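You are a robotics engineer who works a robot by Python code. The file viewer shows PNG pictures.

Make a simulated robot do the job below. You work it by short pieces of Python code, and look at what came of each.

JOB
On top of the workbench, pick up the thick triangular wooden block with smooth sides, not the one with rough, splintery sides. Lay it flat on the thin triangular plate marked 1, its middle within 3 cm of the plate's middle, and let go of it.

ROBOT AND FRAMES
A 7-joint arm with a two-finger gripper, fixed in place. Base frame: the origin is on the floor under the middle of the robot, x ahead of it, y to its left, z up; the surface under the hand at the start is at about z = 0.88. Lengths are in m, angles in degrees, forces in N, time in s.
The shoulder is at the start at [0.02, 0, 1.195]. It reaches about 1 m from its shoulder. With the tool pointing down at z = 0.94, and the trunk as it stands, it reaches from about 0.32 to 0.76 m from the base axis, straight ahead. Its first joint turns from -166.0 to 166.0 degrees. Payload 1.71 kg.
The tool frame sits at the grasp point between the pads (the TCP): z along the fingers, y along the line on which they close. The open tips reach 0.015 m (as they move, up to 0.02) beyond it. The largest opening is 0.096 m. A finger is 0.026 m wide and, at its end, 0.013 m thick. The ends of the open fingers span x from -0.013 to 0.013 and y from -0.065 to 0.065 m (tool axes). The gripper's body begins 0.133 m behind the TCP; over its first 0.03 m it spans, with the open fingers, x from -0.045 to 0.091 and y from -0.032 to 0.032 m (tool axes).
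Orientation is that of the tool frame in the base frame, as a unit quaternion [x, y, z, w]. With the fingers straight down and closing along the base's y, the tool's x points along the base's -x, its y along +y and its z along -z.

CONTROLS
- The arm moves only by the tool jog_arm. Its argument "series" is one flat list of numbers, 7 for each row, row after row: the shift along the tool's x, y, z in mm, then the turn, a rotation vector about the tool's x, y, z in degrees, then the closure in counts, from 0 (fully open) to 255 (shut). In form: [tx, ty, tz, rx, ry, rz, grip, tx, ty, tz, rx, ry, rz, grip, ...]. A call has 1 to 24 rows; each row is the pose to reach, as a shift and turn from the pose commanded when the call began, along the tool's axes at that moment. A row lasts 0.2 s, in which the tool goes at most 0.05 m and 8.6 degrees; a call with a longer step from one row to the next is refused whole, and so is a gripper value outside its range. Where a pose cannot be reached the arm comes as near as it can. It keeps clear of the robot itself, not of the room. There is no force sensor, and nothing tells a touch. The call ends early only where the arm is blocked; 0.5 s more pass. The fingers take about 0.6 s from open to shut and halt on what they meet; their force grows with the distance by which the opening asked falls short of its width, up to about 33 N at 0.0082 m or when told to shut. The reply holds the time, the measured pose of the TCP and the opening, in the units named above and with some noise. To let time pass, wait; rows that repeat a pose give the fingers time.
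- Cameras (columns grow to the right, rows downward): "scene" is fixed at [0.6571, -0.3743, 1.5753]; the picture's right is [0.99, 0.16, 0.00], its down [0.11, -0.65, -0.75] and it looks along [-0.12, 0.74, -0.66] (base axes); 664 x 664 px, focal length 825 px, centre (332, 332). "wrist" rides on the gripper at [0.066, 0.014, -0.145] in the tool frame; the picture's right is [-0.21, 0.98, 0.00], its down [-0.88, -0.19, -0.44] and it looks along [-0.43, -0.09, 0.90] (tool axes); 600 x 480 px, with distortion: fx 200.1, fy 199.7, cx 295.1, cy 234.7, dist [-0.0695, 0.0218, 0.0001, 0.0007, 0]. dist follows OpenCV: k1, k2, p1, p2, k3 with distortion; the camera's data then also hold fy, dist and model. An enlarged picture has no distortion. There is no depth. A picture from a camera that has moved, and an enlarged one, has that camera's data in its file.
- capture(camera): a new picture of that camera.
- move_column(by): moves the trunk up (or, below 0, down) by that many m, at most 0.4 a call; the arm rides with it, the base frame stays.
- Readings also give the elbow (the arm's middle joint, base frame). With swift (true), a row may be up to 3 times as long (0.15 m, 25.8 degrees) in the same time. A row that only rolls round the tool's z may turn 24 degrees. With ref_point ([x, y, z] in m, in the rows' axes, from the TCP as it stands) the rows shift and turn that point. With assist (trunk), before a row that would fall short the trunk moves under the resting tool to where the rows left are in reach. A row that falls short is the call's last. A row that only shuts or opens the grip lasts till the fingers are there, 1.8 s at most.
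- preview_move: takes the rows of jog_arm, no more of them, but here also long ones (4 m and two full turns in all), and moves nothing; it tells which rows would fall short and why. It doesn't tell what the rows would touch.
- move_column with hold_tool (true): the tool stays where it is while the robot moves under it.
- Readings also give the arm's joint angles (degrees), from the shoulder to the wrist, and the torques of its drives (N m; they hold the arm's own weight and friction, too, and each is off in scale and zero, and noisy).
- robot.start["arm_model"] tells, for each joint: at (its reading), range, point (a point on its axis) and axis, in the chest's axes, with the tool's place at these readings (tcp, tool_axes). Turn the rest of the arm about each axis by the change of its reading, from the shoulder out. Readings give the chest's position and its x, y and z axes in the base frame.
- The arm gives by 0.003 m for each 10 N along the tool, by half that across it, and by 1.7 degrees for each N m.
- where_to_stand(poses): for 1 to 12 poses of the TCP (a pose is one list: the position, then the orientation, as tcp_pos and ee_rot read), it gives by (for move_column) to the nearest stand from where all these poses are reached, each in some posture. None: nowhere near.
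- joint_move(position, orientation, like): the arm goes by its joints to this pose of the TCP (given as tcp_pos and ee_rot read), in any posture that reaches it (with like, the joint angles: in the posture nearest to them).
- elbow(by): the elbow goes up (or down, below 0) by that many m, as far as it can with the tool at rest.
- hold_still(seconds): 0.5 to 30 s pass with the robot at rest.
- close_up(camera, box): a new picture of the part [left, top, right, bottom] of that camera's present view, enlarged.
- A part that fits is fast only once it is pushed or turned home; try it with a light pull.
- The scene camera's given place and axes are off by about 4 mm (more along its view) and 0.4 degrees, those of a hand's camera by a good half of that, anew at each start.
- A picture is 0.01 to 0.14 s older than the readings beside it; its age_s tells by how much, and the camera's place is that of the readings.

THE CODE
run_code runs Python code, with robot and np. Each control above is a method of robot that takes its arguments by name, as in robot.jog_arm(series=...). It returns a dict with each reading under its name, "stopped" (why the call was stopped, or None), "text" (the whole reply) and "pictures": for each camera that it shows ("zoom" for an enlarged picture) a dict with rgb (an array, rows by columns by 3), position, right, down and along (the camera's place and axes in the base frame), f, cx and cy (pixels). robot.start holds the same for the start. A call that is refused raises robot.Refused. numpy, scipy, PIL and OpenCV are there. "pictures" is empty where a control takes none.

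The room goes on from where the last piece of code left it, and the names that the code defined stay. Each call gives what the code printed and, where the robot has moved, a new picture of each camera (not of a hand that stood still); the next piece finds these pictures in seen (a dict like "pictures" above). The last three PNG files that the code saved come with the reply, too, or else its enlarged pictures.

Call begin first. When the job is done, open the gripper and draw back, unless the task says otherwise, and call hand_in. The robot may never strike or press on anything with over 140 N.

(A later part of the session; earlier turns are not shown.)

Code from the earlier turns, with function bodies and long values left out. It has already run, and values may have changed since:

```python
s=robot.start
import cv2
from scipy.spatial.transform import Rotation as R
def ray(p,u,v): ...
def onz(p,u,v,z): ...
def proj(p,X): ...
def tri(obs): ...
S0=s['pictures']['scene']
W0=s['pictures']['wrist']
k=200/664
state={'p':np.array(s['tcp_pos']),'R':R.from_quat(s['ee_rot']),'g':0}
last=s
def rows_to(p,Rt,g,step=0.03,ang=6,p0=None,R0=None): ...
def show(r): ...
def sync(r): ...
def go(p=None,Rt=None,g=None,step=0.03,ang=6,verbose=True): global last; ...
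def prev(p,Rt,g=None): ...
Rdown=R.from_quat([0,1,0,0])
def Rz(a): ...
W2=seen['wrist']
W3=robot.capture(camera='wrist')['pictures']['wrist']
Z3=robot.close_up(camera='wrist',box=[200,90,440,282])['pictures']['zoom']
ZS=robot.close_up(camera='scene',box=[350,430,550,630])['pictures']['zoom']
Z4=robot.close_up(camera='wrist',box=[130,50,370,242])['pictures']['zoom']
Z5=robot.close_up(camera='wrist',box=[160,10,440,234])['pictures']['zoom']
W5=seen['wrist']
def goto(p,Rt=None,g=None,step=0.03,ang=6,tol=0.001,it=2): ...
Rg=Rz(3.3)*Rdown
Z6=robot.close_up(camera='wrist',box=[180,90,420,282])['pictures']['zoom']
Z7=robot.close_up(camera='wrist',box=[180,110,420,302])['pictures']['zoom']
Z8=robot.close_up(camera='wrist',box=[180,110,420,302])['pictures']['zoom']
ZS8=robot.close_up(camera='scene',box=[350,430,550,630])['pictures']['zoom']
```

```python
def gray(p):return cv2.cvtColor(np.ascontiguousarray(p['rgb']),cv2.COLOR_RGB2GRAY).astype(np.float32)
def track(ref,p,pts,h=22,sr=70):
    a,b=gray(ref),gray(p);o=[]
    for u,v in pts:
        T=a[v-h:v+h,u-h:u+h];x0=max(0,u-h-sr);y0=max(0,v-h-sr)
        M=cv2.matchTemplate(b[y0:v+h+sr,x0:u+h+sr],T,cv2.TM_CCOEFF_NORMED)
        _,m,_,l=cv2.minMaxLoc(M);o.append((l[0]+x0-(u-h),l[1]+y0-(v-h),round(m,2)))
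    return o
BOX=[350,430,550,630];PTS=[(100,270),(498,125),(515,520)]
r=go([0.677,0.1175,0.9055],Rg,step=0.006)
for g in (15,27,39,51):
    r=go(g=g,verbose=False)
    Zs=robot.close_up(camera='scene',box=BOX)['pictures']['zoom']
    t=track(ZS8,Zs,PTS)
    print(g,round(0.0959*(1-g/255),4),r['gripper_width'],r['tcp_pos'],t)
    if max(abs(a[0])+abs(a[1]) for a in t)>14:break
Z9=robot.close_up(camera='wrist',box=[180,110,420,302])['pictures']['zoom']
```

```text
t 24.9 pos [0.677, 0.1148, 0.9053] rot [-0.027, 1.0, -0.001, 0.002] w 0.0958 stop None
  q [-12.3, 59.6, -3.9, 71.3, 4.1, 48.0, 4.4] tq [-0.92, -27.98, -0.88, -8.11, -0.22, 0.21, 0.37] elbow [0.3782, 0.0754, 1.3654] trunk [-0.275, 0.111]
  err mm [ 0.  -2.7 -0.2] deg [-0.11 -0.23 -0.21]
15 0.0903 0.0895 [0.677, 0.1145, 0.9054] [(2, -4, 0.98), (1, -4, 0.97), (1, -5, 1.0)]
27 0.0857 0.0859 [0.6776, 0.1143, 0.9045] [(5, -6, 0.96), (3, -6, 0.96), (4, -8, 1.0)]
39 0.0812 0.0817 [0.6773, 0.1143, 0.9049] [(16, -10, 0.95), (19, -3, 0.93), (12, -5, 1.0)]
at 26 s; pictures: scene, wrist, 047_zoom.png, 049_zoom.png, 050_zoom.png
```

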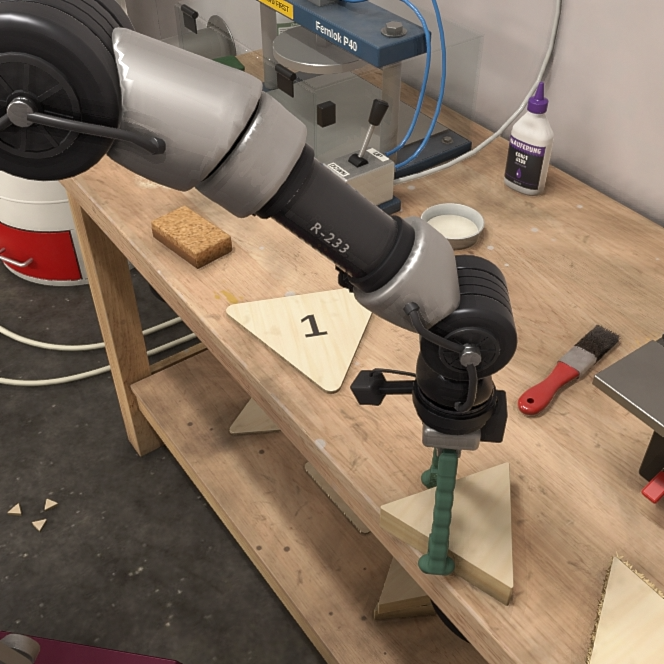

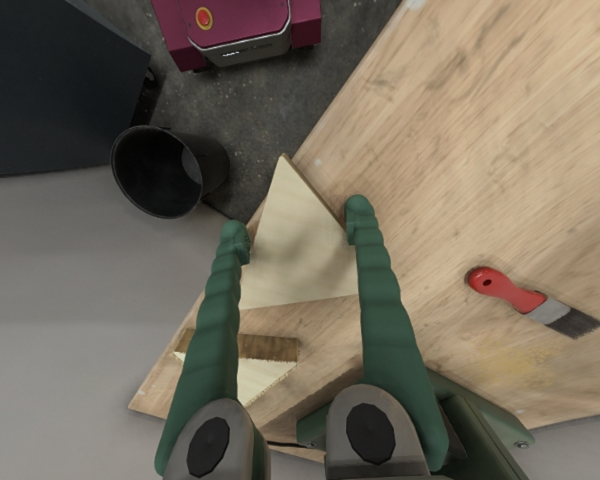

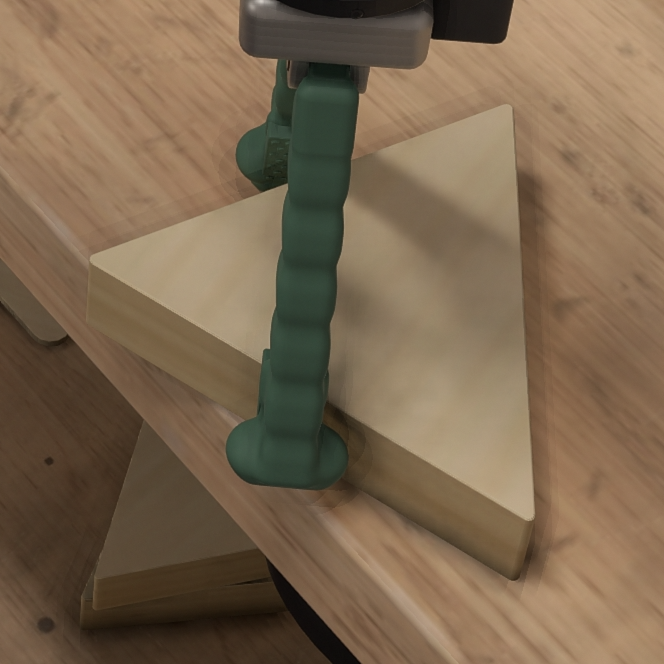

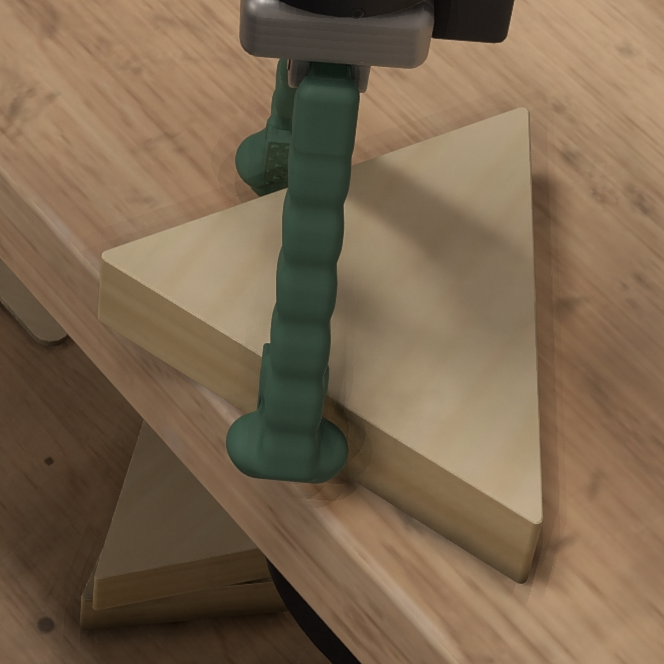

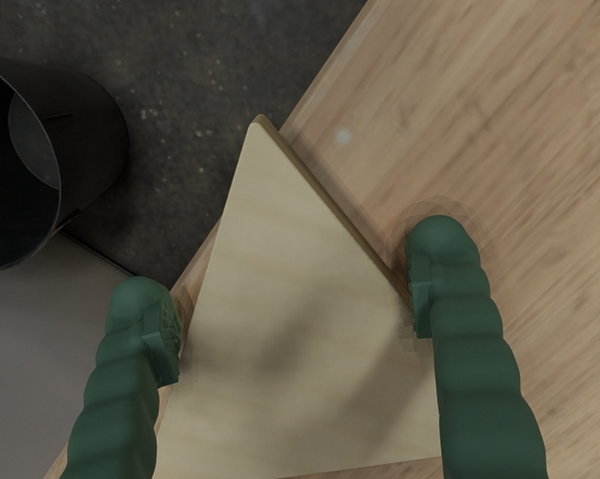

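```python
for g in (51,):
    r=go(g=g,verbose=False)
    r=robot.hold_still(seconds=0.5)
    Zs=robot.close_up(camera='scene',box=BOX)['pictures']['zoom']
    t=track(ZS8,Zs,PTS)
    print(g,round(0.0959*(1-g/255),4),r['gripper_width'],r['tcp_pos'],t)
Z9=robot.close_up(camera='wrist',box=[180,110,420,302])['pictures']['zoom']
```

```text
51 0.0767 0.0767 [0.6774, 0.1141, 0.904] [(31, -11, 0.95), (36, 1, 0.95), (24, -1, 0.99)]
at 27 s; pictures: scene, wrist, 054_zoom.png, 055_zoom.png
```

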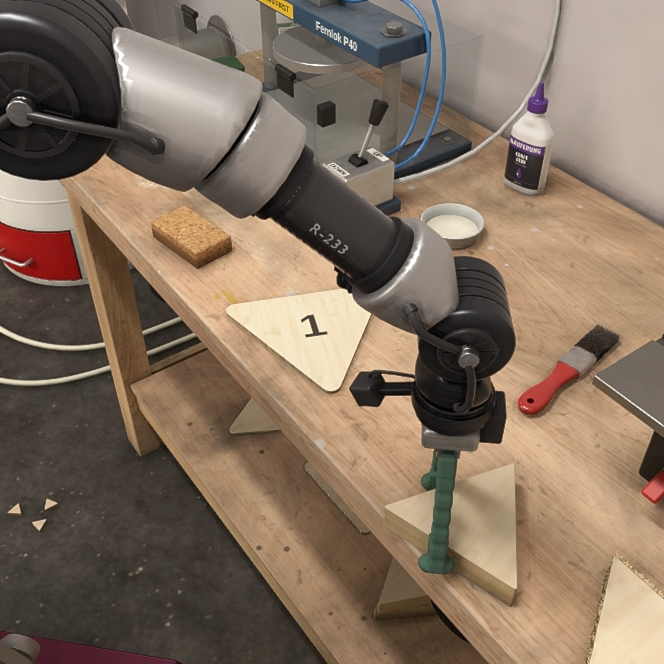

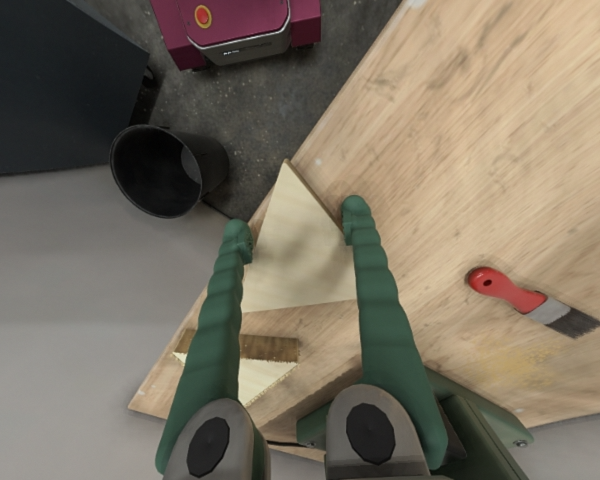

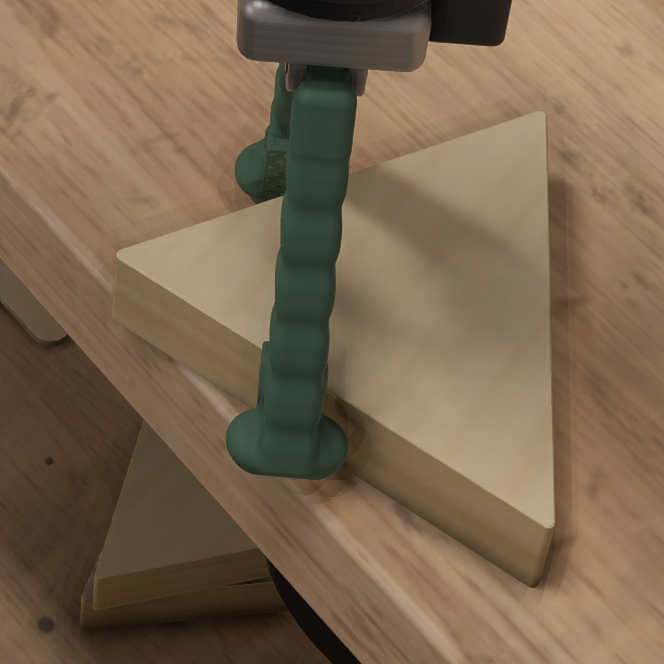

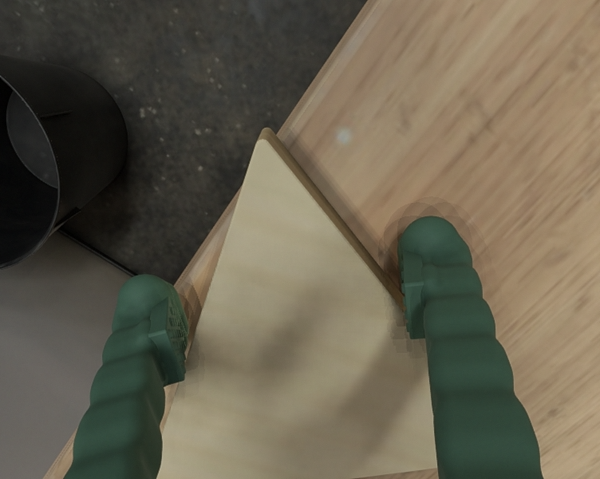

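```python
r=go(g=0,verbose=False)
r=go([0.677,0.1175,1.02],Rg,step=0.02)
def Rside(az,pitch,yup=True):
    a,p=np.radians(az),np.radians(pitch)
    z=np.array([np.cos(a)*np.cos(p),np.sin(a)*np.cos(p),-np.sin(p)])
    y=np.array([np.cos(a)*np.sin(p),np.sin(a)*np.sin(p),np.cos(p)])*(1 if yup else -1)
    return R.from_matrix(np.c_[np.cross(y,z),y,z])
def un(u,n,z):return np.array([(u+n)/2**.5,(n-u)/2**.5,z])
def toun(p):return np.array([(p[0]-p[1])/2**.5,(p[0]+p[1])/2**.5])
for yup in (True,False):
    poses=[list(un(0.41,0.505,0.899))+list(Rside(45,0,yup).as_quat()),list(un(0.41,0.42,0.899))+list(Rside(45,0,yup).as_quat()),list(un(0.075,0.558,0.915))+list(Rside(45,10,yup).as_quat()),list(un(0.075,0.47,0.93))+list(Rside(45,10,yup).as_quat())]
    print(robot.where_to_stand(poses=[[float(x) for x in p] for p in poses])['text'])
    prev(un(0.41,0.42,0.95),Rside(45,0,yup))
Z10=robot.close_up(camera='wrist',box=[200,110,440,302])['pictures']['zoom']
ZS10=robot.close_up(camera='scene',box=BOX)['pictures']['zoom']
```

```text
t 29.6 pos [0.6774, 0.1141, 1.0222] rot [-0.029, 1.0, 0.0, 0.003] w 0.0958 stop None
  q [-12.4, 49.7, -4.0, 70.1, 3.5, 59.0, 4.7] tq [-0.84, -25.85, -0.82, -9.45, -0.23, 0.37, 0.39] elbow [0.3441, 0.0657, 1.4268] trunk [-0.275, 0.111]
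  err mm [ 0.4 -3.4  2.2] deg [ 0.01 -0.34  0.02]
by: 0.1
every row is in reach
by: 0.0
every row is in reach
at 30 s; pictures: scene, wrist, 063_zoom.png, 064_zoom.png
```

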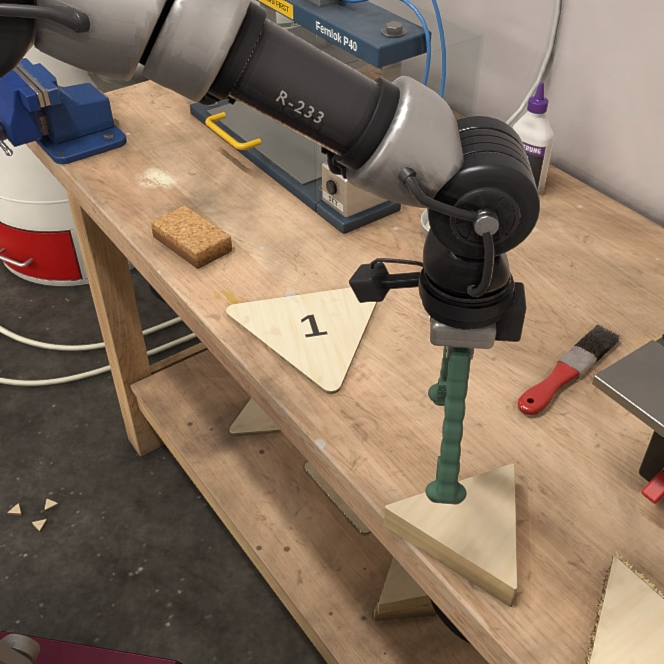

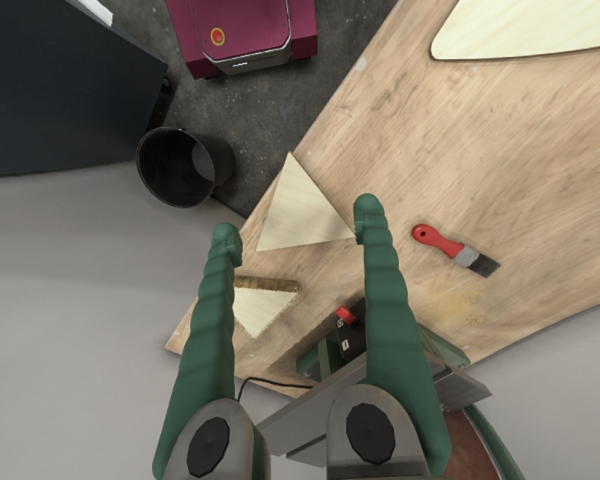

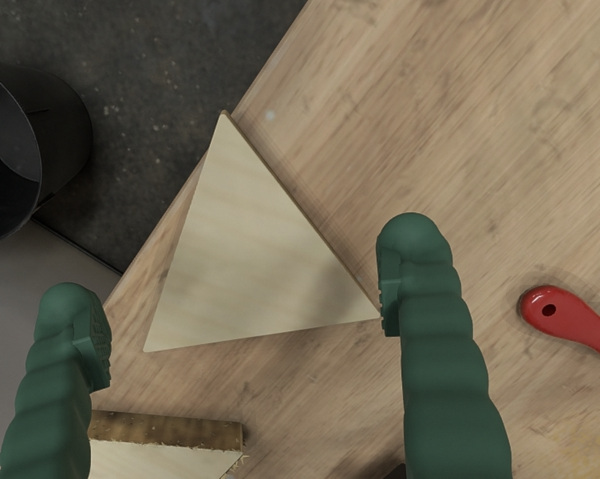

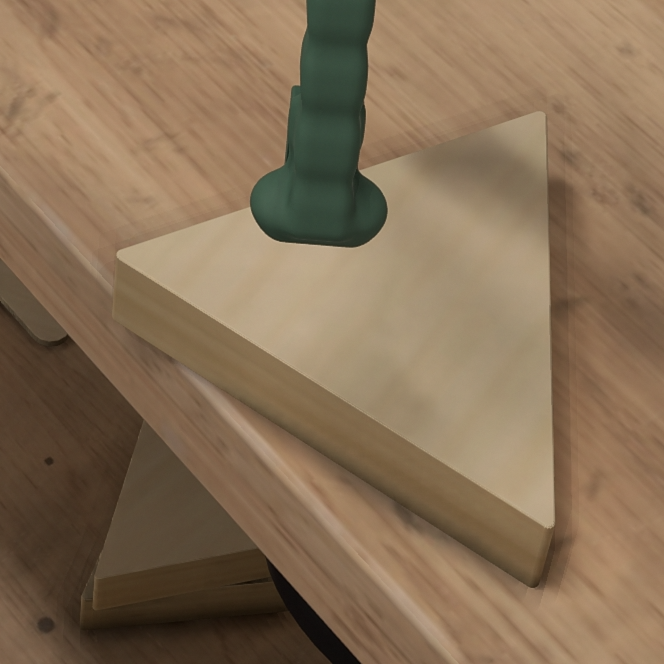

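```python
from scipy.optimize import least_squares
def zp(u,v):return (205+u*k,240+v*k)
obs={
'A':[('s',ZS,86,264),('w',Z3,205,96),('w',Z4,229,121),('w',W5,123,260),('w',Z6,257,165),('w',Z7,250,106),('w',Z8,238,115)],
'B':[('s',ZS,507,111),('w',Z4,455,355)],
'C':[('s',ZS,528,528),('w',Z3,147,370),('w',Z4,205,421),('w',W5,133,321),('w',W2,305,267),('w',Z6,180,442),('w',Z7,159,439)],
'A2':[('s',ZS10,117,254),('w',Z10,221,113)],
'B2':[('s',ZS10,544,112),('w',Z10,380,318)],
'C2':[('s',ZS10,553,526),('w',Z10,144,352)],
'e':[('s',S0,320,443),('w',Z5,29,397),('w',W3,360,33)],
'p2':[('s',S0,*zp(504,409)),('w',Z5,216,388)],
'p1':[('s',S0,*zp(283,179)),('w',Z5,363,153)],
'fL':[('s',S0,*zp(334,324)),('w',Z5,229,266)],
'fR':[('s',S0,*zp(408,313)),('w',Z5,257,309)],
'hole':[('s',S0,529,402),('w',Z3,581,314),('w',Z10,548,310),('w',W5,267,303),('w',W2,426,250)],
'spot':[('w',Z3,272,119),('w',Z4,319,156),('w',Z6,330,184),('w',Z7,340,131),('w',Z8,346,142),('w',Z9,344,136),('w',Z10,270,116)],
}
names=list(obs);views={}
for n_ in names:
    for o in obs[n_]:
        if o[0]=='w':views.setdefault(id(o[1]),len(views))
def corr(p,c):
    M=np.c_[p['right'],p['down'],p['along']];q=dict(p)
    q['position']=np.array(p['position'])+M@c[:3];M2=M@R.from_rotvec(c[3:6]).as_matrix()
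    q['right'],q['down'],q['along']=M2.T;return q
def res(x):
    cs,cw=x[:6],x[6:12];V=x[12:12+6*len(views)].reshape(-1,6);X=x[12+6*len(views):].reshape(-1,3);o=[]
    o+=list(cs/[.004,.004,.007,.006,.006,.006])+list(cw/[.002,.002,.003,.0035,.0035,.0035])+list((V/[.0006,.0006,.0006,.002,.002,.002]).ravel())
    for i,n_ in enumerate(names):
        for t,p,u,v in obs[n_]:
            q=corr(p,cs if t=='s' else cw+V[views[id(p)]])
            o+=list((proj(q,X[i])-[u,v])/(1.2 if p['f']>1000 or 400<p['f']<600 else 0.8))
    z=X[:6,2];o+=list((z-z.mean())/0.0003)
    ids=[names.index(a) for a in ('e','p2','p1','spot')];z=X[ids,2];o+=list((z-z.mean())/0.0007)
    return np.array(o)
x0=np.r_[np.zeros(12+6*len(views)),np.concatenate([tri([o[1:] for o in obs[n_]])[0] for n_ in names])]
sol=least_squares(res,x0,x_scale=0.001);cs,cw=sol.x[:6],sol.x[6:12]
print(cs,cw,sol.cost)
X=dict(zip(names,sol.x[12+6*len(views):].reshape(-1,3)))
for n_ in names:print(n_,X[n_],toun(X[n_]))
Sc=corr(S0,cs)
zt=X['A'][2]
def vert(p,top,u,v):
    return least_squares(lambda z:proj(p,[top[0],top[1],z[0]])-[u,v],[0.88]).x[0]
print('bottom z',vert(corr(ZS10,cs),X['C2'],537,587),vert(corr(ZS10,cs),X['A2'],113,317))
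print('edge',[toun(onz(corr(Z4,cw),u,v,X['spot'][2])) for u,v in [(351,0),(282,160),(208,328),(143,478)]],[toun(onz(corr(Z5,cw),u,v,X['spot'][2])) for u,v in [(161,0),(88,208),(0,458)]])
P=[onz(Sc,*zp(u,v),X['fL'][2]) for u,v in [(45,221),(597,141),(437,525)]];print('plate',P,np.mean(P,0),toun(np.mean(P,0)))
print('rough',onz(Sc,617,557,zt))
```

```text
[-0.004   0.0003 -0.0035 -0.0071  0.0011 -0.0026] [-0.      0.001   0.0018  0.0018 -0.0038 -0.0016] 21.150880013194325
A [0.6179 0.1098 0.9144] [0.3593 0.5146]
B [0.7396 0.1887 0.9143] [0.3895 0.6564]
C [0.7467 0.0441 0.9142] [0.4968 0.5591]
A2 [0.6264 0.115  0.9143] [0.3616 0.5242]
B2 [0.751  0.1901 0.9144] [0.3966 0.6654]
C2 [0.7533 0.0455 0.9144] [0.5006 0.5648]
e [0.5452 0.2115 0.8827] [0.2359 0.535 ]
p2 [0.5672 0.3434 0.883 ] [0.1583 0.6439]
p1 [0.4598 0.4615 0.8829] [-0.0012  0.6515]
fL [0.4974 0.3739 0.888 ] [0.0874 0.6161]
fR [0.5242 0.3844 0.8882] [0.0988 0.6425]
hole [0.7712 0.2999 0.8959] [0.3332 0.7574]
spot [0.6332 0.1401 0.8827] [0.3487 0.5468]
bottom z 0.8832794442531982 0.8831335653987356
edge [array([0.2873, 0.5327]), array([0.3595, 0.5333]), array([0.4582, 0.5334]), array([0.575, 0.534])] [array([0.0046, 0.5321]), array([0.1061, 0.5318]), array([0.295 , 0.5311])]
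plate [array([0.3743, 0.4146, 0.888 ]), array([0.5824, 0.5013, 0.888 ]), array([0.5525, 0.277 , 0.888 ])] [0.5031 0.3976 0.888 ] [0.0746 0.6369]
rough [0.8453 0.0939 0.9144]
at 30 s; pictures: none, as the robot has not moved
```

```python
sync(last)
Rp=Rz(10)*R.from_euler('y',-18,degrees=True)*Rdown
print(Rp.as_matrix())
prev([0.779,0.170,0.913],Rp)
r=goto([0.779,0.171,0.96],Rp,g=255)
Z11=robot.close_up(camera='wrist',box=[170,90,410,282])['pictures']['zoom']
```

```text
[[-0.9366 -0.1736  0.3043]
 [-0.1651  0.9848  0.0537]
 [-0.309   0.     -0.9511]]
every row is in reach
t 32.3 pos [0.7777, 0.1706, 0.9602] rot [-0.089, 0.984, 0.016, 0.155] w 0.0 stop None
  q [-14.6, 60.8, -2.8, 60.4, 2.0, 40.0, 1.8] tq [-0.34, -28.38, -0.81, -9.81, -0.22, -0.09, 0.35] elbow [0.3809, 0.0907, 1.3574] trunk [-0.275, 0.111]
  err mm [-1.3 -0.4  0.2] deg [0.21 0.11 0.37]
at 32 s; pictures: scene, wrist, 070_zoom.png
```

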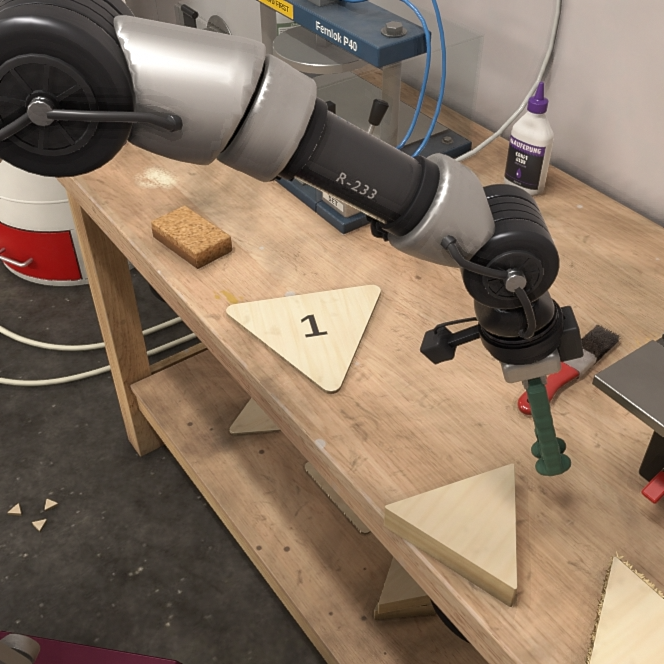

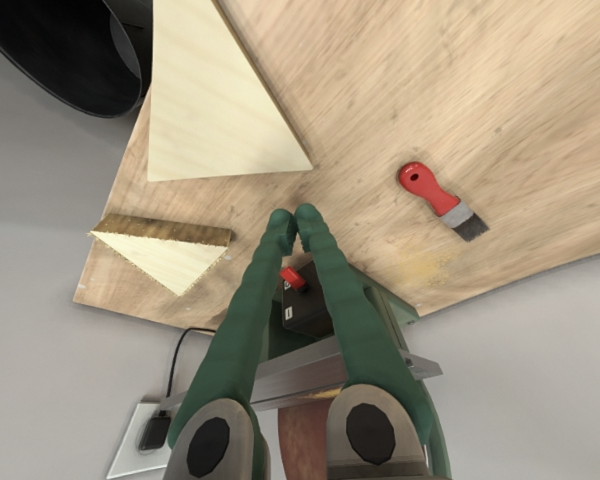

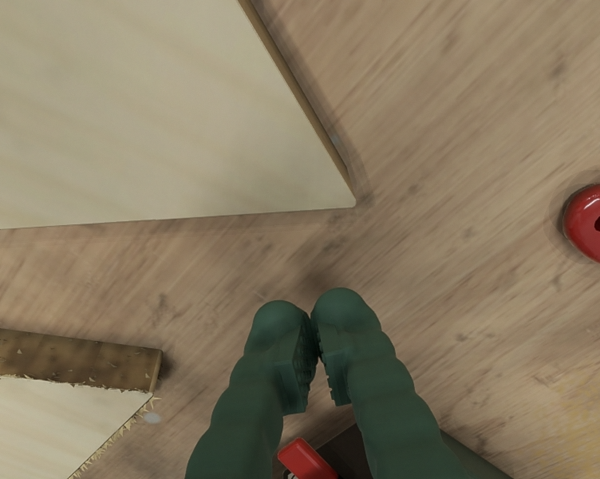

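```python
r=go([0.779,0.171,0.913],Rp,step=0.012)
IC=np.array([0.710,0.088]);
def arc(th):
    a=np.radians(54.7+th);return [IC[0]+0.103*np.cos(a)-0.003,IC[1]+0.103*np.sin(a),0.913]
def path(pts,g=None):
    global last
    g=state['g'] if g is None else g;ser=[]
    for p,Rt in pts:
        d=state['R'].inv().apply(np.array(p)-state['p']);rv=(state['R'].inv()*Rt).as_rotvec(degrees=True)
        ser+=list(d*1000)+list(rv)+[g]
    r=robot.jog_arm(series=[float(x) for x in ser]);last=r
    if r['stopped']:print(r['text']);sync(r)
    else: state['p']=np.array(pts[-1][0],float);state['R']=pts[-1][1];state['g']=g
    show(r);return r
r=go([0.768,0.171,0.913],Rp,step=0.005,verbose=False)
r=path([(arc(t),Rz(t*0.4)*Rp) for t in np.arange(0,25,3)])
ZS12=robot.close_up(camera='scene',box=[330,430,550,650])['pictures']['zoom']
```

```text
t 33.6 pos [0.7788, 0.1693, 0.9133] rot [-0.089, 0.984, 0.016, 0.155] w 0.0 stop None
  q [-14.4, 65.0, -2.6, 59.8, 2.1, 36.4, 1.8] tq [-1.08, -29.33, -0.48, -8.98, -0.27, -0.13, 0.37] elbow [0.3893, 0.0921, 1.3283] trunk [-0.275, 0.111]
  err mm [-0.2 -1.7  0.3] deg [0.21 0.11 0.37]
t 36.6 pos [0.7274, 0.1885, 0.9135] rot [-0.169, 0.973, 0.029, 0.156] w 0.0 stop None
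  q [-13.9, 58.2, 1.6, 75.6, 0.4, 27.1, -5.6] tq [-0.57, -26.52, -0.37, -8.78, -0.28, 0.02, 0.36] elbow [0.3727, 0.0881, 1.3751] trunk [-0.275, 0.111]
at 37 s; pictures: scene, wrist, 075_zoom.png
```

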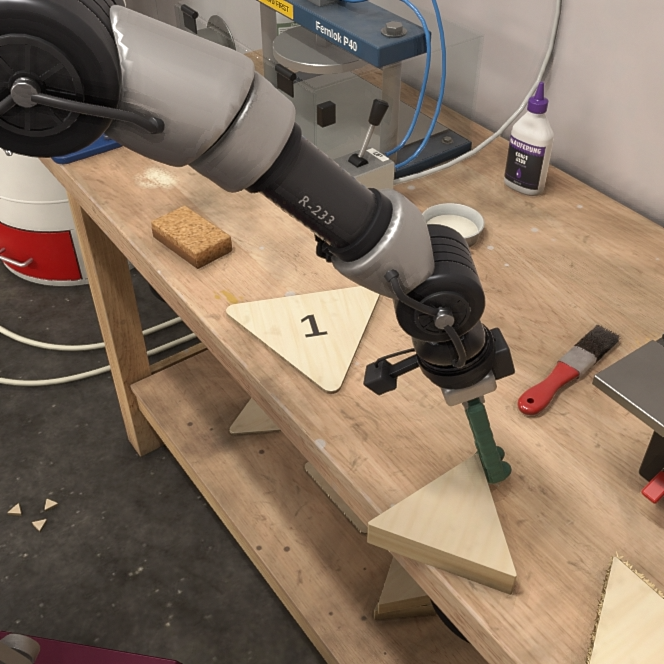

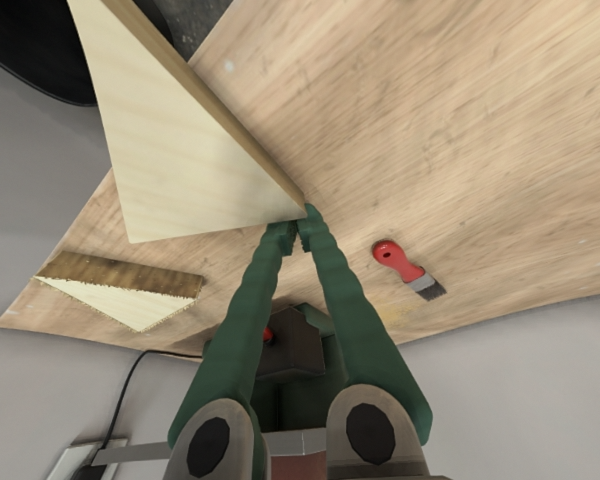

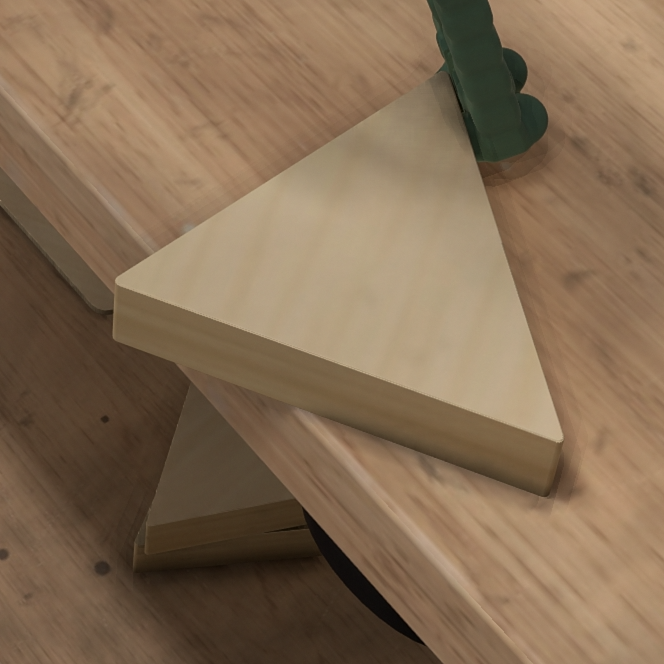

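```python
def bpose(p,pts,c=None,z=0.9143):
    q=corr(p,cs if c is None else c);P=np.array([onz(q,u,v,z) for u,v in pts]);m=P.mean(0)
    a=np.degrees(np.arctan2(P[:,1]-m[1],P[:,0]-m[0]))%360
    print('corners',P[:,:2].round(4).tolist(),'un',[toun(x).round(4).tolist() for x in P]);print('centre',m[:2],'un',toun(m),'angles',a.round(1),'r',np.linalg.norm(P-m,axis=1))
    return P
P=bpose(ZS12,[(116,283),(445,71),(563,441)])
```

```text
corners [[0.6131, 0.0924], [0.7135, 0.1976], [0.7533, 0.0582]] un [[0.3682, 0.4988], [0.3648, 0.6443], [0.4915, 0.5738]]
centre [0.6933 0.1161] un [0.4082 0.5723] angles [196.5  76.1 316.1] r [0.0837 0.084  0.0834]
at 37 s; pictures: none, as the robot has not moved
```

```python
r=go(state['p']+[0.008,0.002,0],step=0.005,verbose=False)
r=go(state['p']+[0,0,0.06],step=0.02,verbose=False)
Rq=Rz(-42)*Rdown
r=goto(un(0.336,0.516,0.97),Rq)
r=go(un(0.336,0.516,0.913),Rq,step=0.015)
r=go(un(0.348,0.516,0.913),Rq,step=0.005,verbose=False)
def arc2(t):
    v=Rz(t).apply([-0.060,-0.118,0]);return un(0.408+v[0],0.634+v[1],0.913)
r=path([(arc2(t),Rz(t)*Rq) for t in np.arange(2,17,2)])
ZS13=robot.close_up(camera='scene',box=[340,430,560,650])['pictures']['zoom']
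```

```text
t 42.6 pos [0.6023, 0.1266, 0.9683] rot [0.36, 0.933, 0.002, 0.0] w 0.0 stop None
  q [-23.0, 46.3, -16.1, 90.7, 16.7, 44.5, 42.2] tq [-0.78, -23.72, -2.15, -7.91, -0.25, 0.15, 0.33] elbow [0.3138, 0.1143, 1.4473] trunk [-0.275, 0.111]
  err mm [-0.2 -0.7 -1.7] deg [ 0.21 -0.08 -0.2 ]
t 43.9 pos [0.6025, 0.1278, 0.9116] rot [0.36, 0.933, 0.002, 0.0] w 0.0 stop None
  q [-22.0, 51.9, -14.4, 90.6, 18.1, 38.9, 41.2] tq [-0.97, -24.81, -2.33, -6.93, -0.24, 0.24, 0.39] elbow [0.3406, 0.1174, 1.4142] trunk [-0.275, 0.111]
  err mm [ 0.   0.5 -1.4] deg [ 0.21 -0.08 -0.2 ]
t 46.8 pos [0.6259, 0.0861, 0.9134] rot [0.228, 0.974, 0.001, 0.003] w 0.0 stop None
  q [-15.1, 52.9, -10.7, 86.7, 12.6, 40.4, 25.4] tq [-0.68, -25.89, -1.96, -7.89, -0.27, 0.28, 0.37] elbow [0.357, 0.084, 1.4086] trunk [-0.275, 0.111]
at 47 s; pictures: scene, wrist, 085_zoom.png
```

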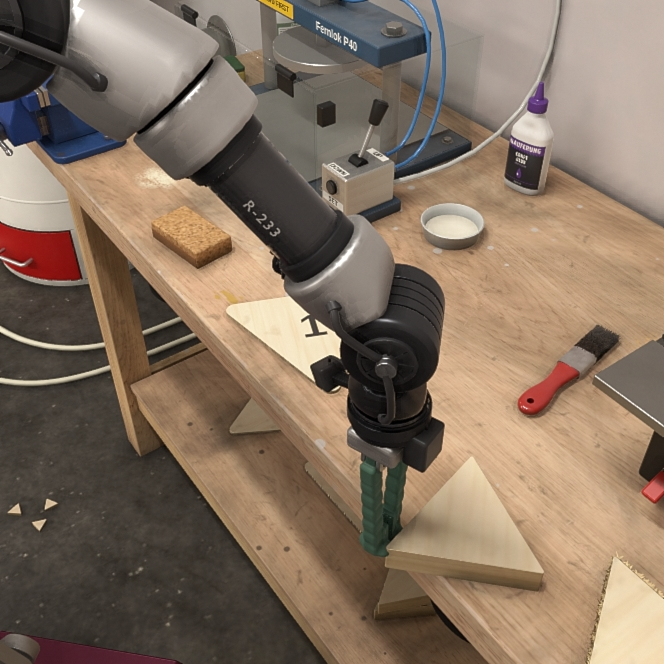

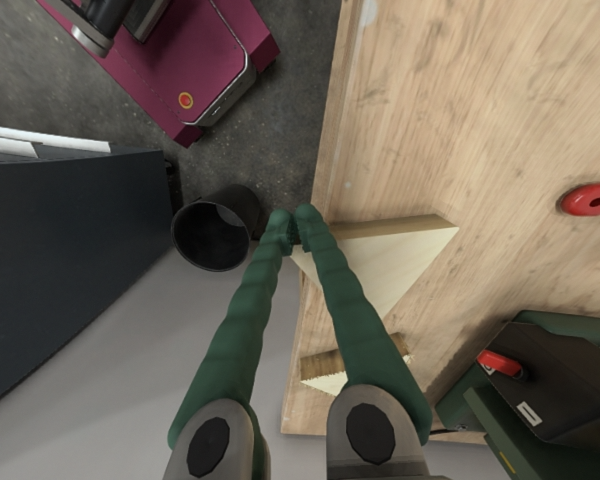

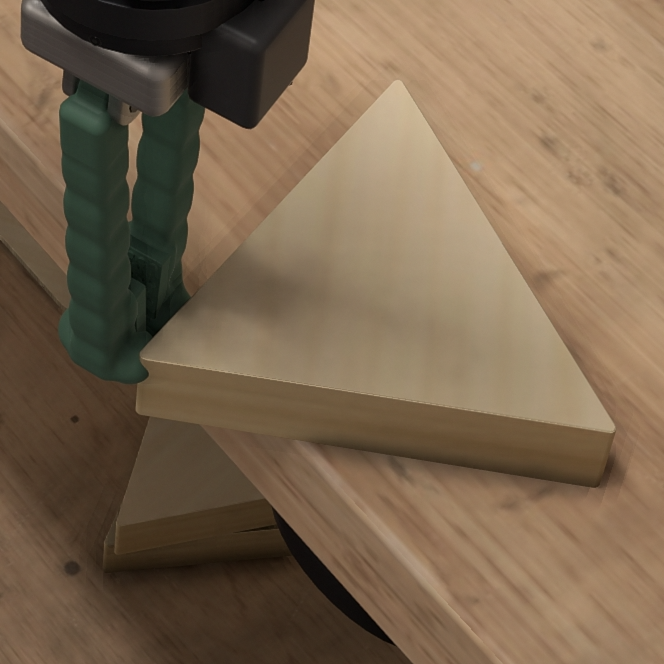

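```python
P=bpose(ZS13,[(140,356),(398,79),(615,431)])
```

```text
corners [[0.6331, 0.0683], [0.7079, 0.1931], [0.7778, 0.0658]] un [[0.3994, 0.496], [0.364, 0.6371], [0.5035, 0.5965]]
centre [0.7063 0.1091] un [0.4223 0.5765] angles [209.1  88.9 328.8] r [0.0837 0.084  0.0836]
at 47 s; pictures: none, as the robot has not moved
```

```python
r=path([(arc2(t)+un(0,0.001,0),Rz(t)*Rq) for t in np.arange(18,27,2)])
r=go(state['p']+un(-0.012,-0.005,0),step=0.006,verbose=False)
r=go(state['p']+[0,0,0.09],step=0.03,verbose=False)
r=go([0.69,0.10,1.02],Rz(20)*Rdown,g=0)
Z14=robot.close_up(camera='wrist',box=[170,80,410,272])['pictures']['zoom']
ZS14=robot.close_up(camera='scene',box=[350,430,570,650])['pictures']['zoom']
```

```text
t 48.0 pos [0.6409, 0.0675, 0.913] rot [0.141, 0.99, -0.002, -0.002] w 0.0 stop None
  q [-11.5, 54.2, -8.3, 83.1, 9.5, 42.7, 16.0] tq [-0.4, -25.4, -1.39, -8.24, -0.27, 0.14, 0.32] elbow [0.3636, 0.0659, 1.3994] trunk [-0.275, 0.111]
t 52.3 pos [0.6885, 0.0995, 1.0204] rot [-0.173, 0.985, -0.002, 0.0] w 0.0954 stop None
  q [-9.1, 51.6, -0.7, 66.7, 0.2, 60.8, -11.3] tq [-0.4, -26.46, -0.07, -9.45, -0.29, 0.38, 0.39] elbow [0.3541, 0.0523, 1.4132] trunk [-0.275, 0.111]
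  err mm [-1.5 -0.5  0.4] deg [-0.23 -0.04 -0.08]
at 52 s; pictures: scene, wrist, 091_zoom.png, 092_zoom.png
```

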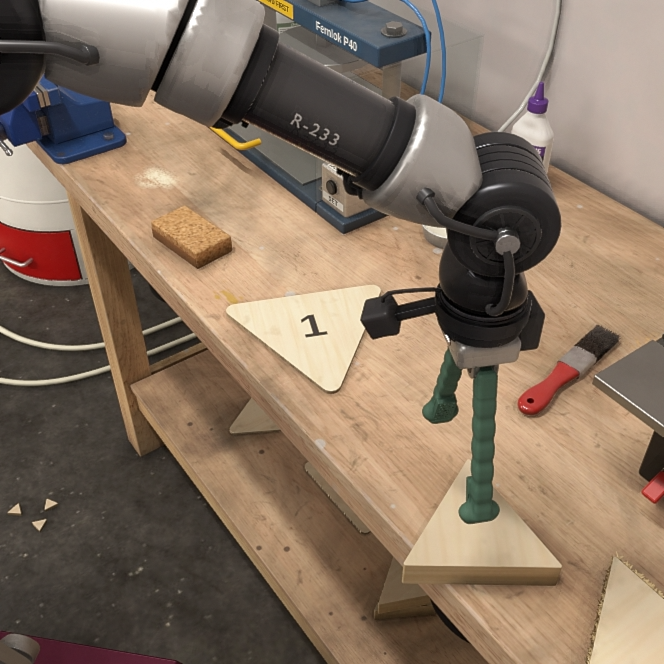

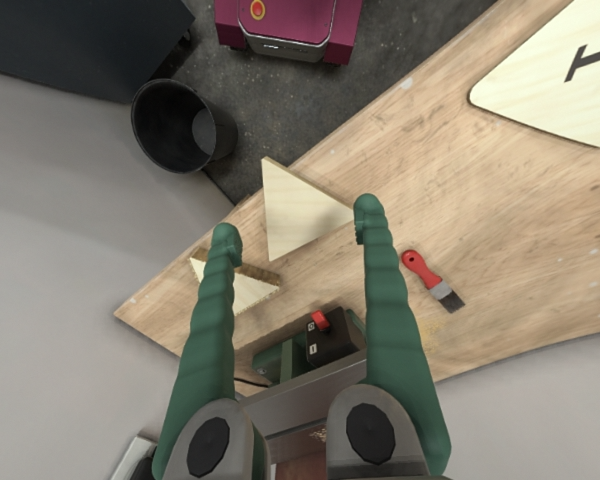

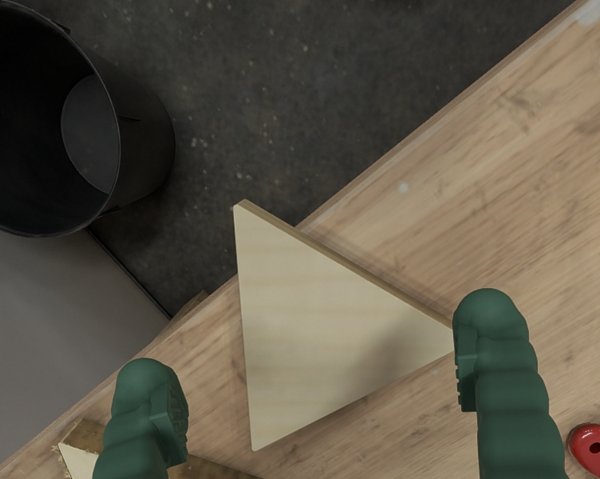

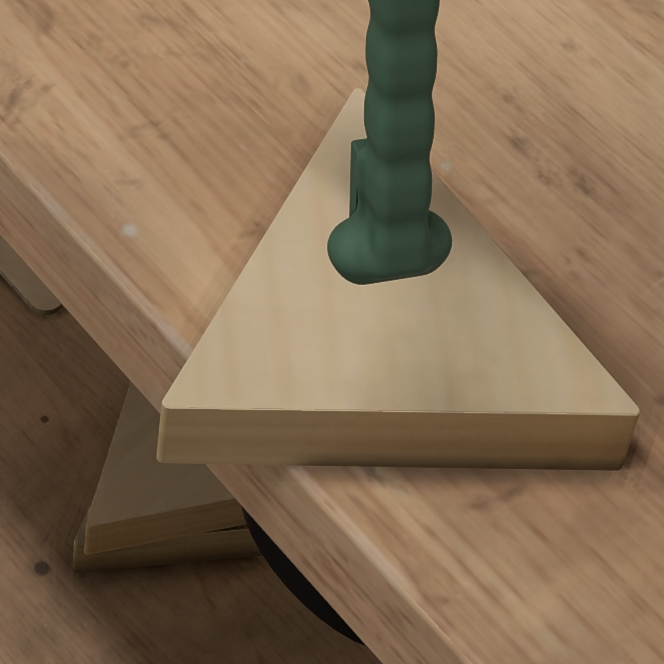

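```python
P=bpose(ZS14,[(161,407),(357,88),(639,413)])
print([onz(corr(Z14,cw),u,v,0.9143) for u,v in [(233,206),(253,451)]])
W14=seen['wrist']
print('cab corner floor',onz(W2,195,100,0.05),onz(W3,165,68,0.05),onz(W2,170,180,0.05),tri([(W2,195,101),(W3,165,69),(W14,194,17),(W0,146,173)]))
am=s['arm_model']
def fk(q,chest=None):
    chest=np.array(last['chest position']) if chest is None else chest
    C=np.array(last['chest axes']).T
    Rr=np.eye(3);t=np.zeros(3);pts=[]
    for i in range(7):
        a=np.array(am['axis'][i]);p=np.array(am['point'][i]);pts.append(Rr@p+t)
        Ri=R.from_rotvec(a/np.linalg.norm(a)*np.radians(q[i]-am['at'][i])).as_matrix()
        t=Rr@(p-Ri@p)+t;Rr=Rr@Ri
    return chest+C@(Rr@am['tcp']+t),R.from_matrix(C@Rr@np.array(am['tool_axes']).T),[chest+C@p for p in pts]
p_,R_,pts=fk(last['joint angles']);print(p_,last['tcp_pos'],R_.as_quat(),pts[3],last['elbow'])
rng=np.array(am['range'])
def ik(p,Rt,q0,w=0.0003,chest=None):
    def f(q):
        a,b,_=fk(q,chest);return np.r_[(a-p)*10,(b*Rt.inv()).as_rotvec()*3,w*(q-q0)]
    so=least_squares(f,np.clip(q0,rng[:,0]+1,rng[:,1]-1),bounds=(rng[:,0],rng[:,1]));return so.x,np.abs(so.fun[:6]).max()
for yup in (False,True):
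    q=np.array(last['joint angles'])
    for p,Rt in [(un(0.42,0.43,1.0),Rside(42,45,yup)),(un(0.42,0.43,0.90),Rside(42,0,yup)),(un(0.423,0.51,0.90),Rside(42,0,yup)),(un(0.423,0.51,0.96),Rside(42,0,yup)),(un(0.25,0.55,0.96),Rside(42,0,yup)),(un(0.075,0.558,0.96),Rside(45,0,yup)),(un(0.075,0.558,0.912),Rside(45,8,yup)),(un(0.075,0.49,0.915),Rside(45,8,yup))]:
        q,e=ik(p,Rt,q);pts=fk(q)[2];print(yup,q.round(0),round(e,4),'elbow',pts[3].round(2),'wrist',pts[5].round(2))
```

```text
corners [[0.6506, 0.0529], [0.7044, 0.1885], [0.7943, 0.0748]] un [[0.4226, 0.4975], [0.3648, 0.6314], [0.5087, 0.6145]]
centre [0.7164 0.1054] un [0.4321 0.5811] angles [218.6  98.2 338.5] r [0.0842 0.0839 0.0836]
[array([0.6521, 0.0533, 0.9143]), array([0.7952, 0.0749, 0.9143])]
cab corner floor [ 0.2228 -0.3877  0.05  ] [ 0.2148 -0.3965  0.05  ] [ 0.5723 -0.7025  0.05  ] (array([ 0.2495, -0.3577,  0.1346]), [array([-0. ,  0.6]), array([ 0.2, -0.1]), array([1. , 0.7]), array([-0.9, -0.4])])
[0.6723 0.0986 1.0318] [0.6885, 0.0995, 1.0204] [-0.1725  0.985  -0.0034  0.0077] [0.3562 0.0533 1.4149] [0.3541, 0.0523, 1.4132]
False [ 22.  41.  10. 116. -84. -31. -58.] 0.0002 elbow [ 0.29 -0.1   1.47] wrist [ 0.47 -0.11  1.18]
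False [ 40.  81.  19. 105. -77. -72. -99.] 0.0001 elbow [ 0.34 -0.25  1.22] wrist [ 0.41 -0.16  0.9 ]
False [ 33.  83.  24.  98. -71. -68. -98.] 0.0 elbow [ 0.37 -0.21  1.21] wrist [ 0.47 -0.11  0.9 ]
False [ 34.  75.  26. 104. -68. -66. -97.] 0.0 elbow [ 0.36 -0.21  1.27] wrist [ 0.47 -0.11  0.96]
False [  23.   78.   30.  123.  -49.  -77. -122.] 0.0001 elbow [ 0.4  -0.14  1.25] wrist [0.37 0.04 0.96]
False [   7.   86.   37.  132.  -37.  -92. -140.] 0.0001 elbow [ 0.42 -0.03  1.19] wrist [0.27 0.16 0.96]
False [   6.   87.   36.  130.  -32.  -87. -139.] 0.0 elbow [ 0.42 -0.02  1.19] wrist [0.27 0.16 0.95]
False [  10.   89.   30.  139.  -39.  -95. -143.] 0.0 elbow [ 0.42 -0.05  1.17] wrist [0.22 0.11 0.95]
True [  5.  41. -12. 116. 100.  44. -55.] 0.0005 elbow [ 0.31 -0.03  1.47] wrist [ 0.47 -0.11  1.18]
True [ 26.  78.   3. 105. 113.  89. -94.] 0.0001 elbow [ 0.38 -0.17  1.24] wrist [ 0.41 -0.16  0.9 ]
True [ 20.  79.   7.  98. 119.  82. -91.] 0.0 elbow [ 0.4  -0.13  1.23] wrist [ 0.47 -0.11  0.9 ]
True [ 20.  71.   8. 104. 120.  81. -90.] 0.0 elbow [ 0.39 -0.13  1.29] wrist [ 0.47 -0.11  0.96]
True [   9.   72.   16.  123.  136.   89. -110.] 0.0001 elbow [ 0.41 -0.05  1.29] wrist [0.37 0.04 0.96]
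True [  -6.   78.   25.  132.  149.  101. -126.] 0.0001 elbow [0.42 0.06 1.24] wrist [0.27 0.16 0.96]
True [  -6.   80.   25.  130.  153.   95. -125.] 0.0 elbow [0.42 0.06 1.23] wrist [0.27 0.16 0.95]
True [  -4.   82.   20.  139.  147.  105. -129.] 0.0 elbow [0.42 0.04 1.21] wrist [0.22 0.11 0.95]
at 52 s; pictures: none, as the robot has not moved
```

```python
sync(last)
def prevs(pts):
    ser=[]
    for p,Rt in pts:
        ser+=list(state['R'].inv().apply(np.array(p)-state['p'])*1000)+list((state['R'].inv()*Rt).as_rotvec(degrees=True))+[state['g']]
    r=robot.preview_move(series=[float(x) for x in ser]);print(r['text']);return r
for yup in (False,True):
    seq=[(un(0.42,0.46,1.02),Rside(42,45,yup)),(un(0.42,0.45,0.98),Rside(42,0,yup)),(un(0.42,0.45,0.90),Rside(42,0,yup)),(un(0.423,0.51,0.90),Rside(42,0,yup)),(un(0.423,0.51,0.96),Rside(42,0,yup)),(un(0.25,0.55,0.96),Rside(46,0,yup)),(un(0.085,0.558,0.96),Rside(52,0,yup)),(un(0.085,0.558,0.912),Rside(52,8,yup)),(un(0.092,0.50,0.915),Rside(52,8,yup))]
    print(yup);prevs(seq)
```

```text
False
every row is in reach
True
every row is in reach
at 52 s; pictures: scene, wrist
```

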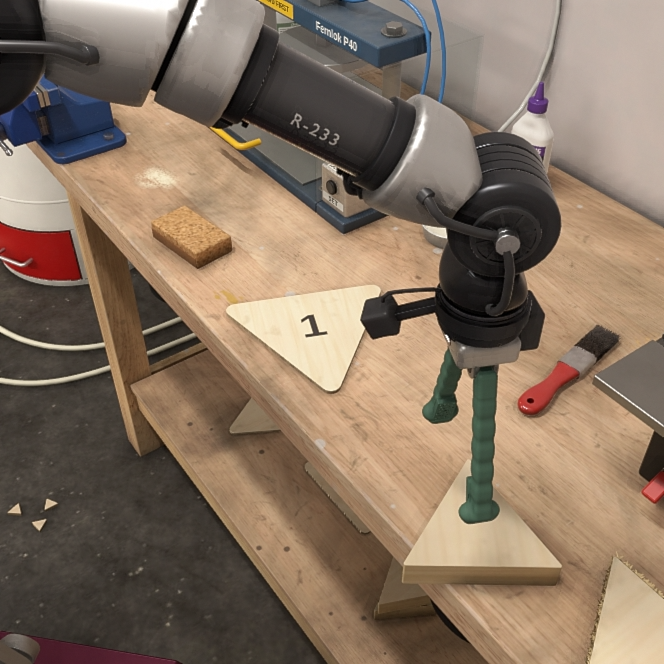

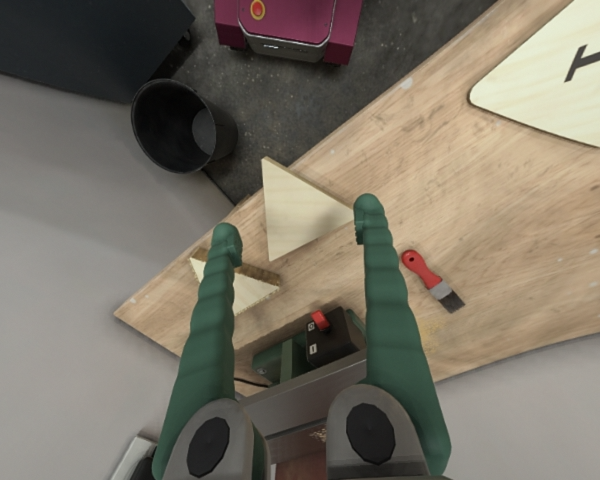

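```python
r=go(un(0.42,0.46,1.04),Rside(42,50,True),ang=6)
print(r['elbow'])
if r['elbow'][1]>-0.2 and not r['stopped']:
    r=go(un(0.42,0.45,0.99),Rside(42,15,True),ang=5)
```

```text
t 55.3 pos [0.6239, 0.0287, 1.0412] rot [0.382, 0.859, 0.313, 0.136] w 0.0954 stop None
  q [35.6, 38.1, 33.7, 113.9, 58.2, 14.1, -19.4] tq [-0.61, -18.76, 3.45, -7.35, -0.12, 0.61, 0.34] elbow [0.2586, -0.1427, 1.4916] trunk [-0.275, 0.111]
  err mm [1.6 0.4 1.2] deg [0.17 0.28 0.16]
[0.2586, -0.1427, 1.4916]
t 57.1 pos [0.615, 0.0221, 0.9886] rot [0.324, 0.724, 0.556, 0.25] w 0.0954 stop None
  q [74.3, 101.1, 76.1, 120.6, 33.7, -10.7, -49.8] tq [-0.28, -18.21, 9.42, 1.37, -0.37, 1.15, 0.39] elbow [0.1616, -0.3679, 1.1086] trunk [-0.275, 0.111]
  err mm [-0.2  0.9 -1.4] deg [-0.01 -0.13 -0.29]
at 57 s; pictures: scene, wrist
```

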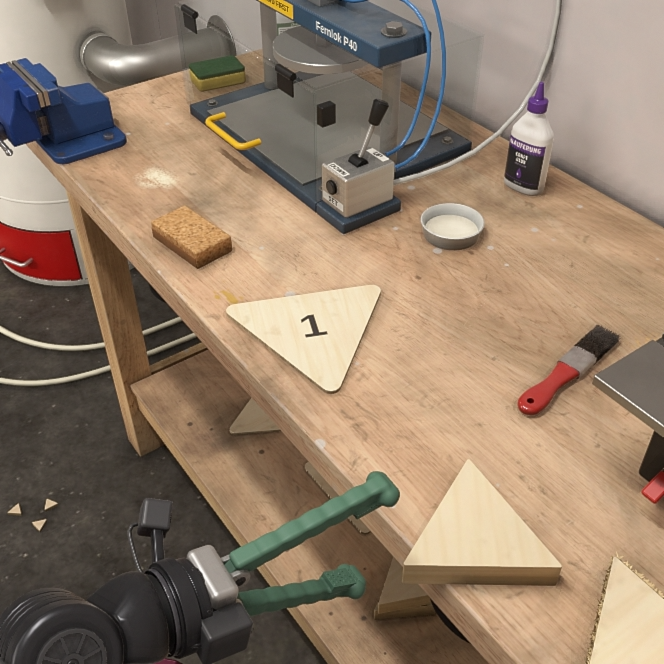

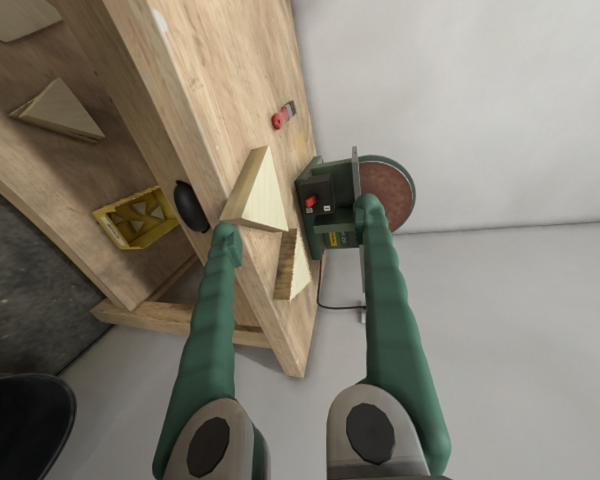

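```python
W15=seen['wrist']
r=robot.elbow(by=0.2);last=r;show(r)
# height of cabinet's near vertical edge as seen at picture borders
for p,(u,v) in [(W2,(0,20)),(W3,(25,0)),(W0,(0,192))]:
    o,d=ray(p,u,v);c=np.array([0.2495,-0.3577]);t=(c-o[:2])@d[:2]/(d[:2]@d[:2]);print(o+t*d)
for uv in [(178,182),(207,232),(175,205)]:
    o,d=ray(corr(W15,cw),*uv)
    for n in (0.51,0.53,0.55):
        t=(n-toun(o)[1])/toun(d)[1];X_=o+t*d;print(uv,n,toun(X_),X_[2],proj(Sc,X_))
```

```text
t 59.9 pos [0.6154, 0.0223, 0.9884] rot [0.322, 0.724, 0.557, 0.247] w 0.0954 stop None
  q [60.7, 73.3, 51.1, 120.0, -68.0, -29.7, 69.7] tq [-0.49, -19.32, 7.7, -1.93, -0.38, -0.74, 0.32] elbow [0.238, -0.3282, 1.2855] trunk [-0.275, 0.111]
[ 0.2487 -0.3572  0.7968]
[ 0.2703 -0.373   0.5766]
[ 0.2166 -0.3561  0.7003]
(178, 182) 0.51 [0.3733 0.51  ] 0.8320635687300981 [377.5713 569.3896]
(178, 182) 0.53 [0.3762 0.53  ] 0.8105199518543784 [393.4042 573.0382]
(178, 182) 0.55 [0.3791 0.55  ] 0.7889763349786586 [408.4803 576.5124]
(207, 232) 0.51 [0.4448 0.51  ] 0.8387511494807819 [423.1508 618.1835]
(207, 232) 0.53 [0.4551 0.53  ] 0.817907998981151 [443.7778 626.104 ]
(207, 232) 0.55 [0.4654 0.55  ] 0.79706484848152 [463.5983 633.7148]
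(175, 205) 0.51 [0.4007 0.51  ] 0.8084894237430953 [393.0802 601.2402]
(175, 205) 0.53 [0.4064 0.53  ] 0.784476618602733 [410.1395 607.371 ]
(175, 205) 0.55 [0.4122 0.55  ] 0.7604638134623708 [426.3862 613.2097]
at 60 s; pictures: scene, wrist
```

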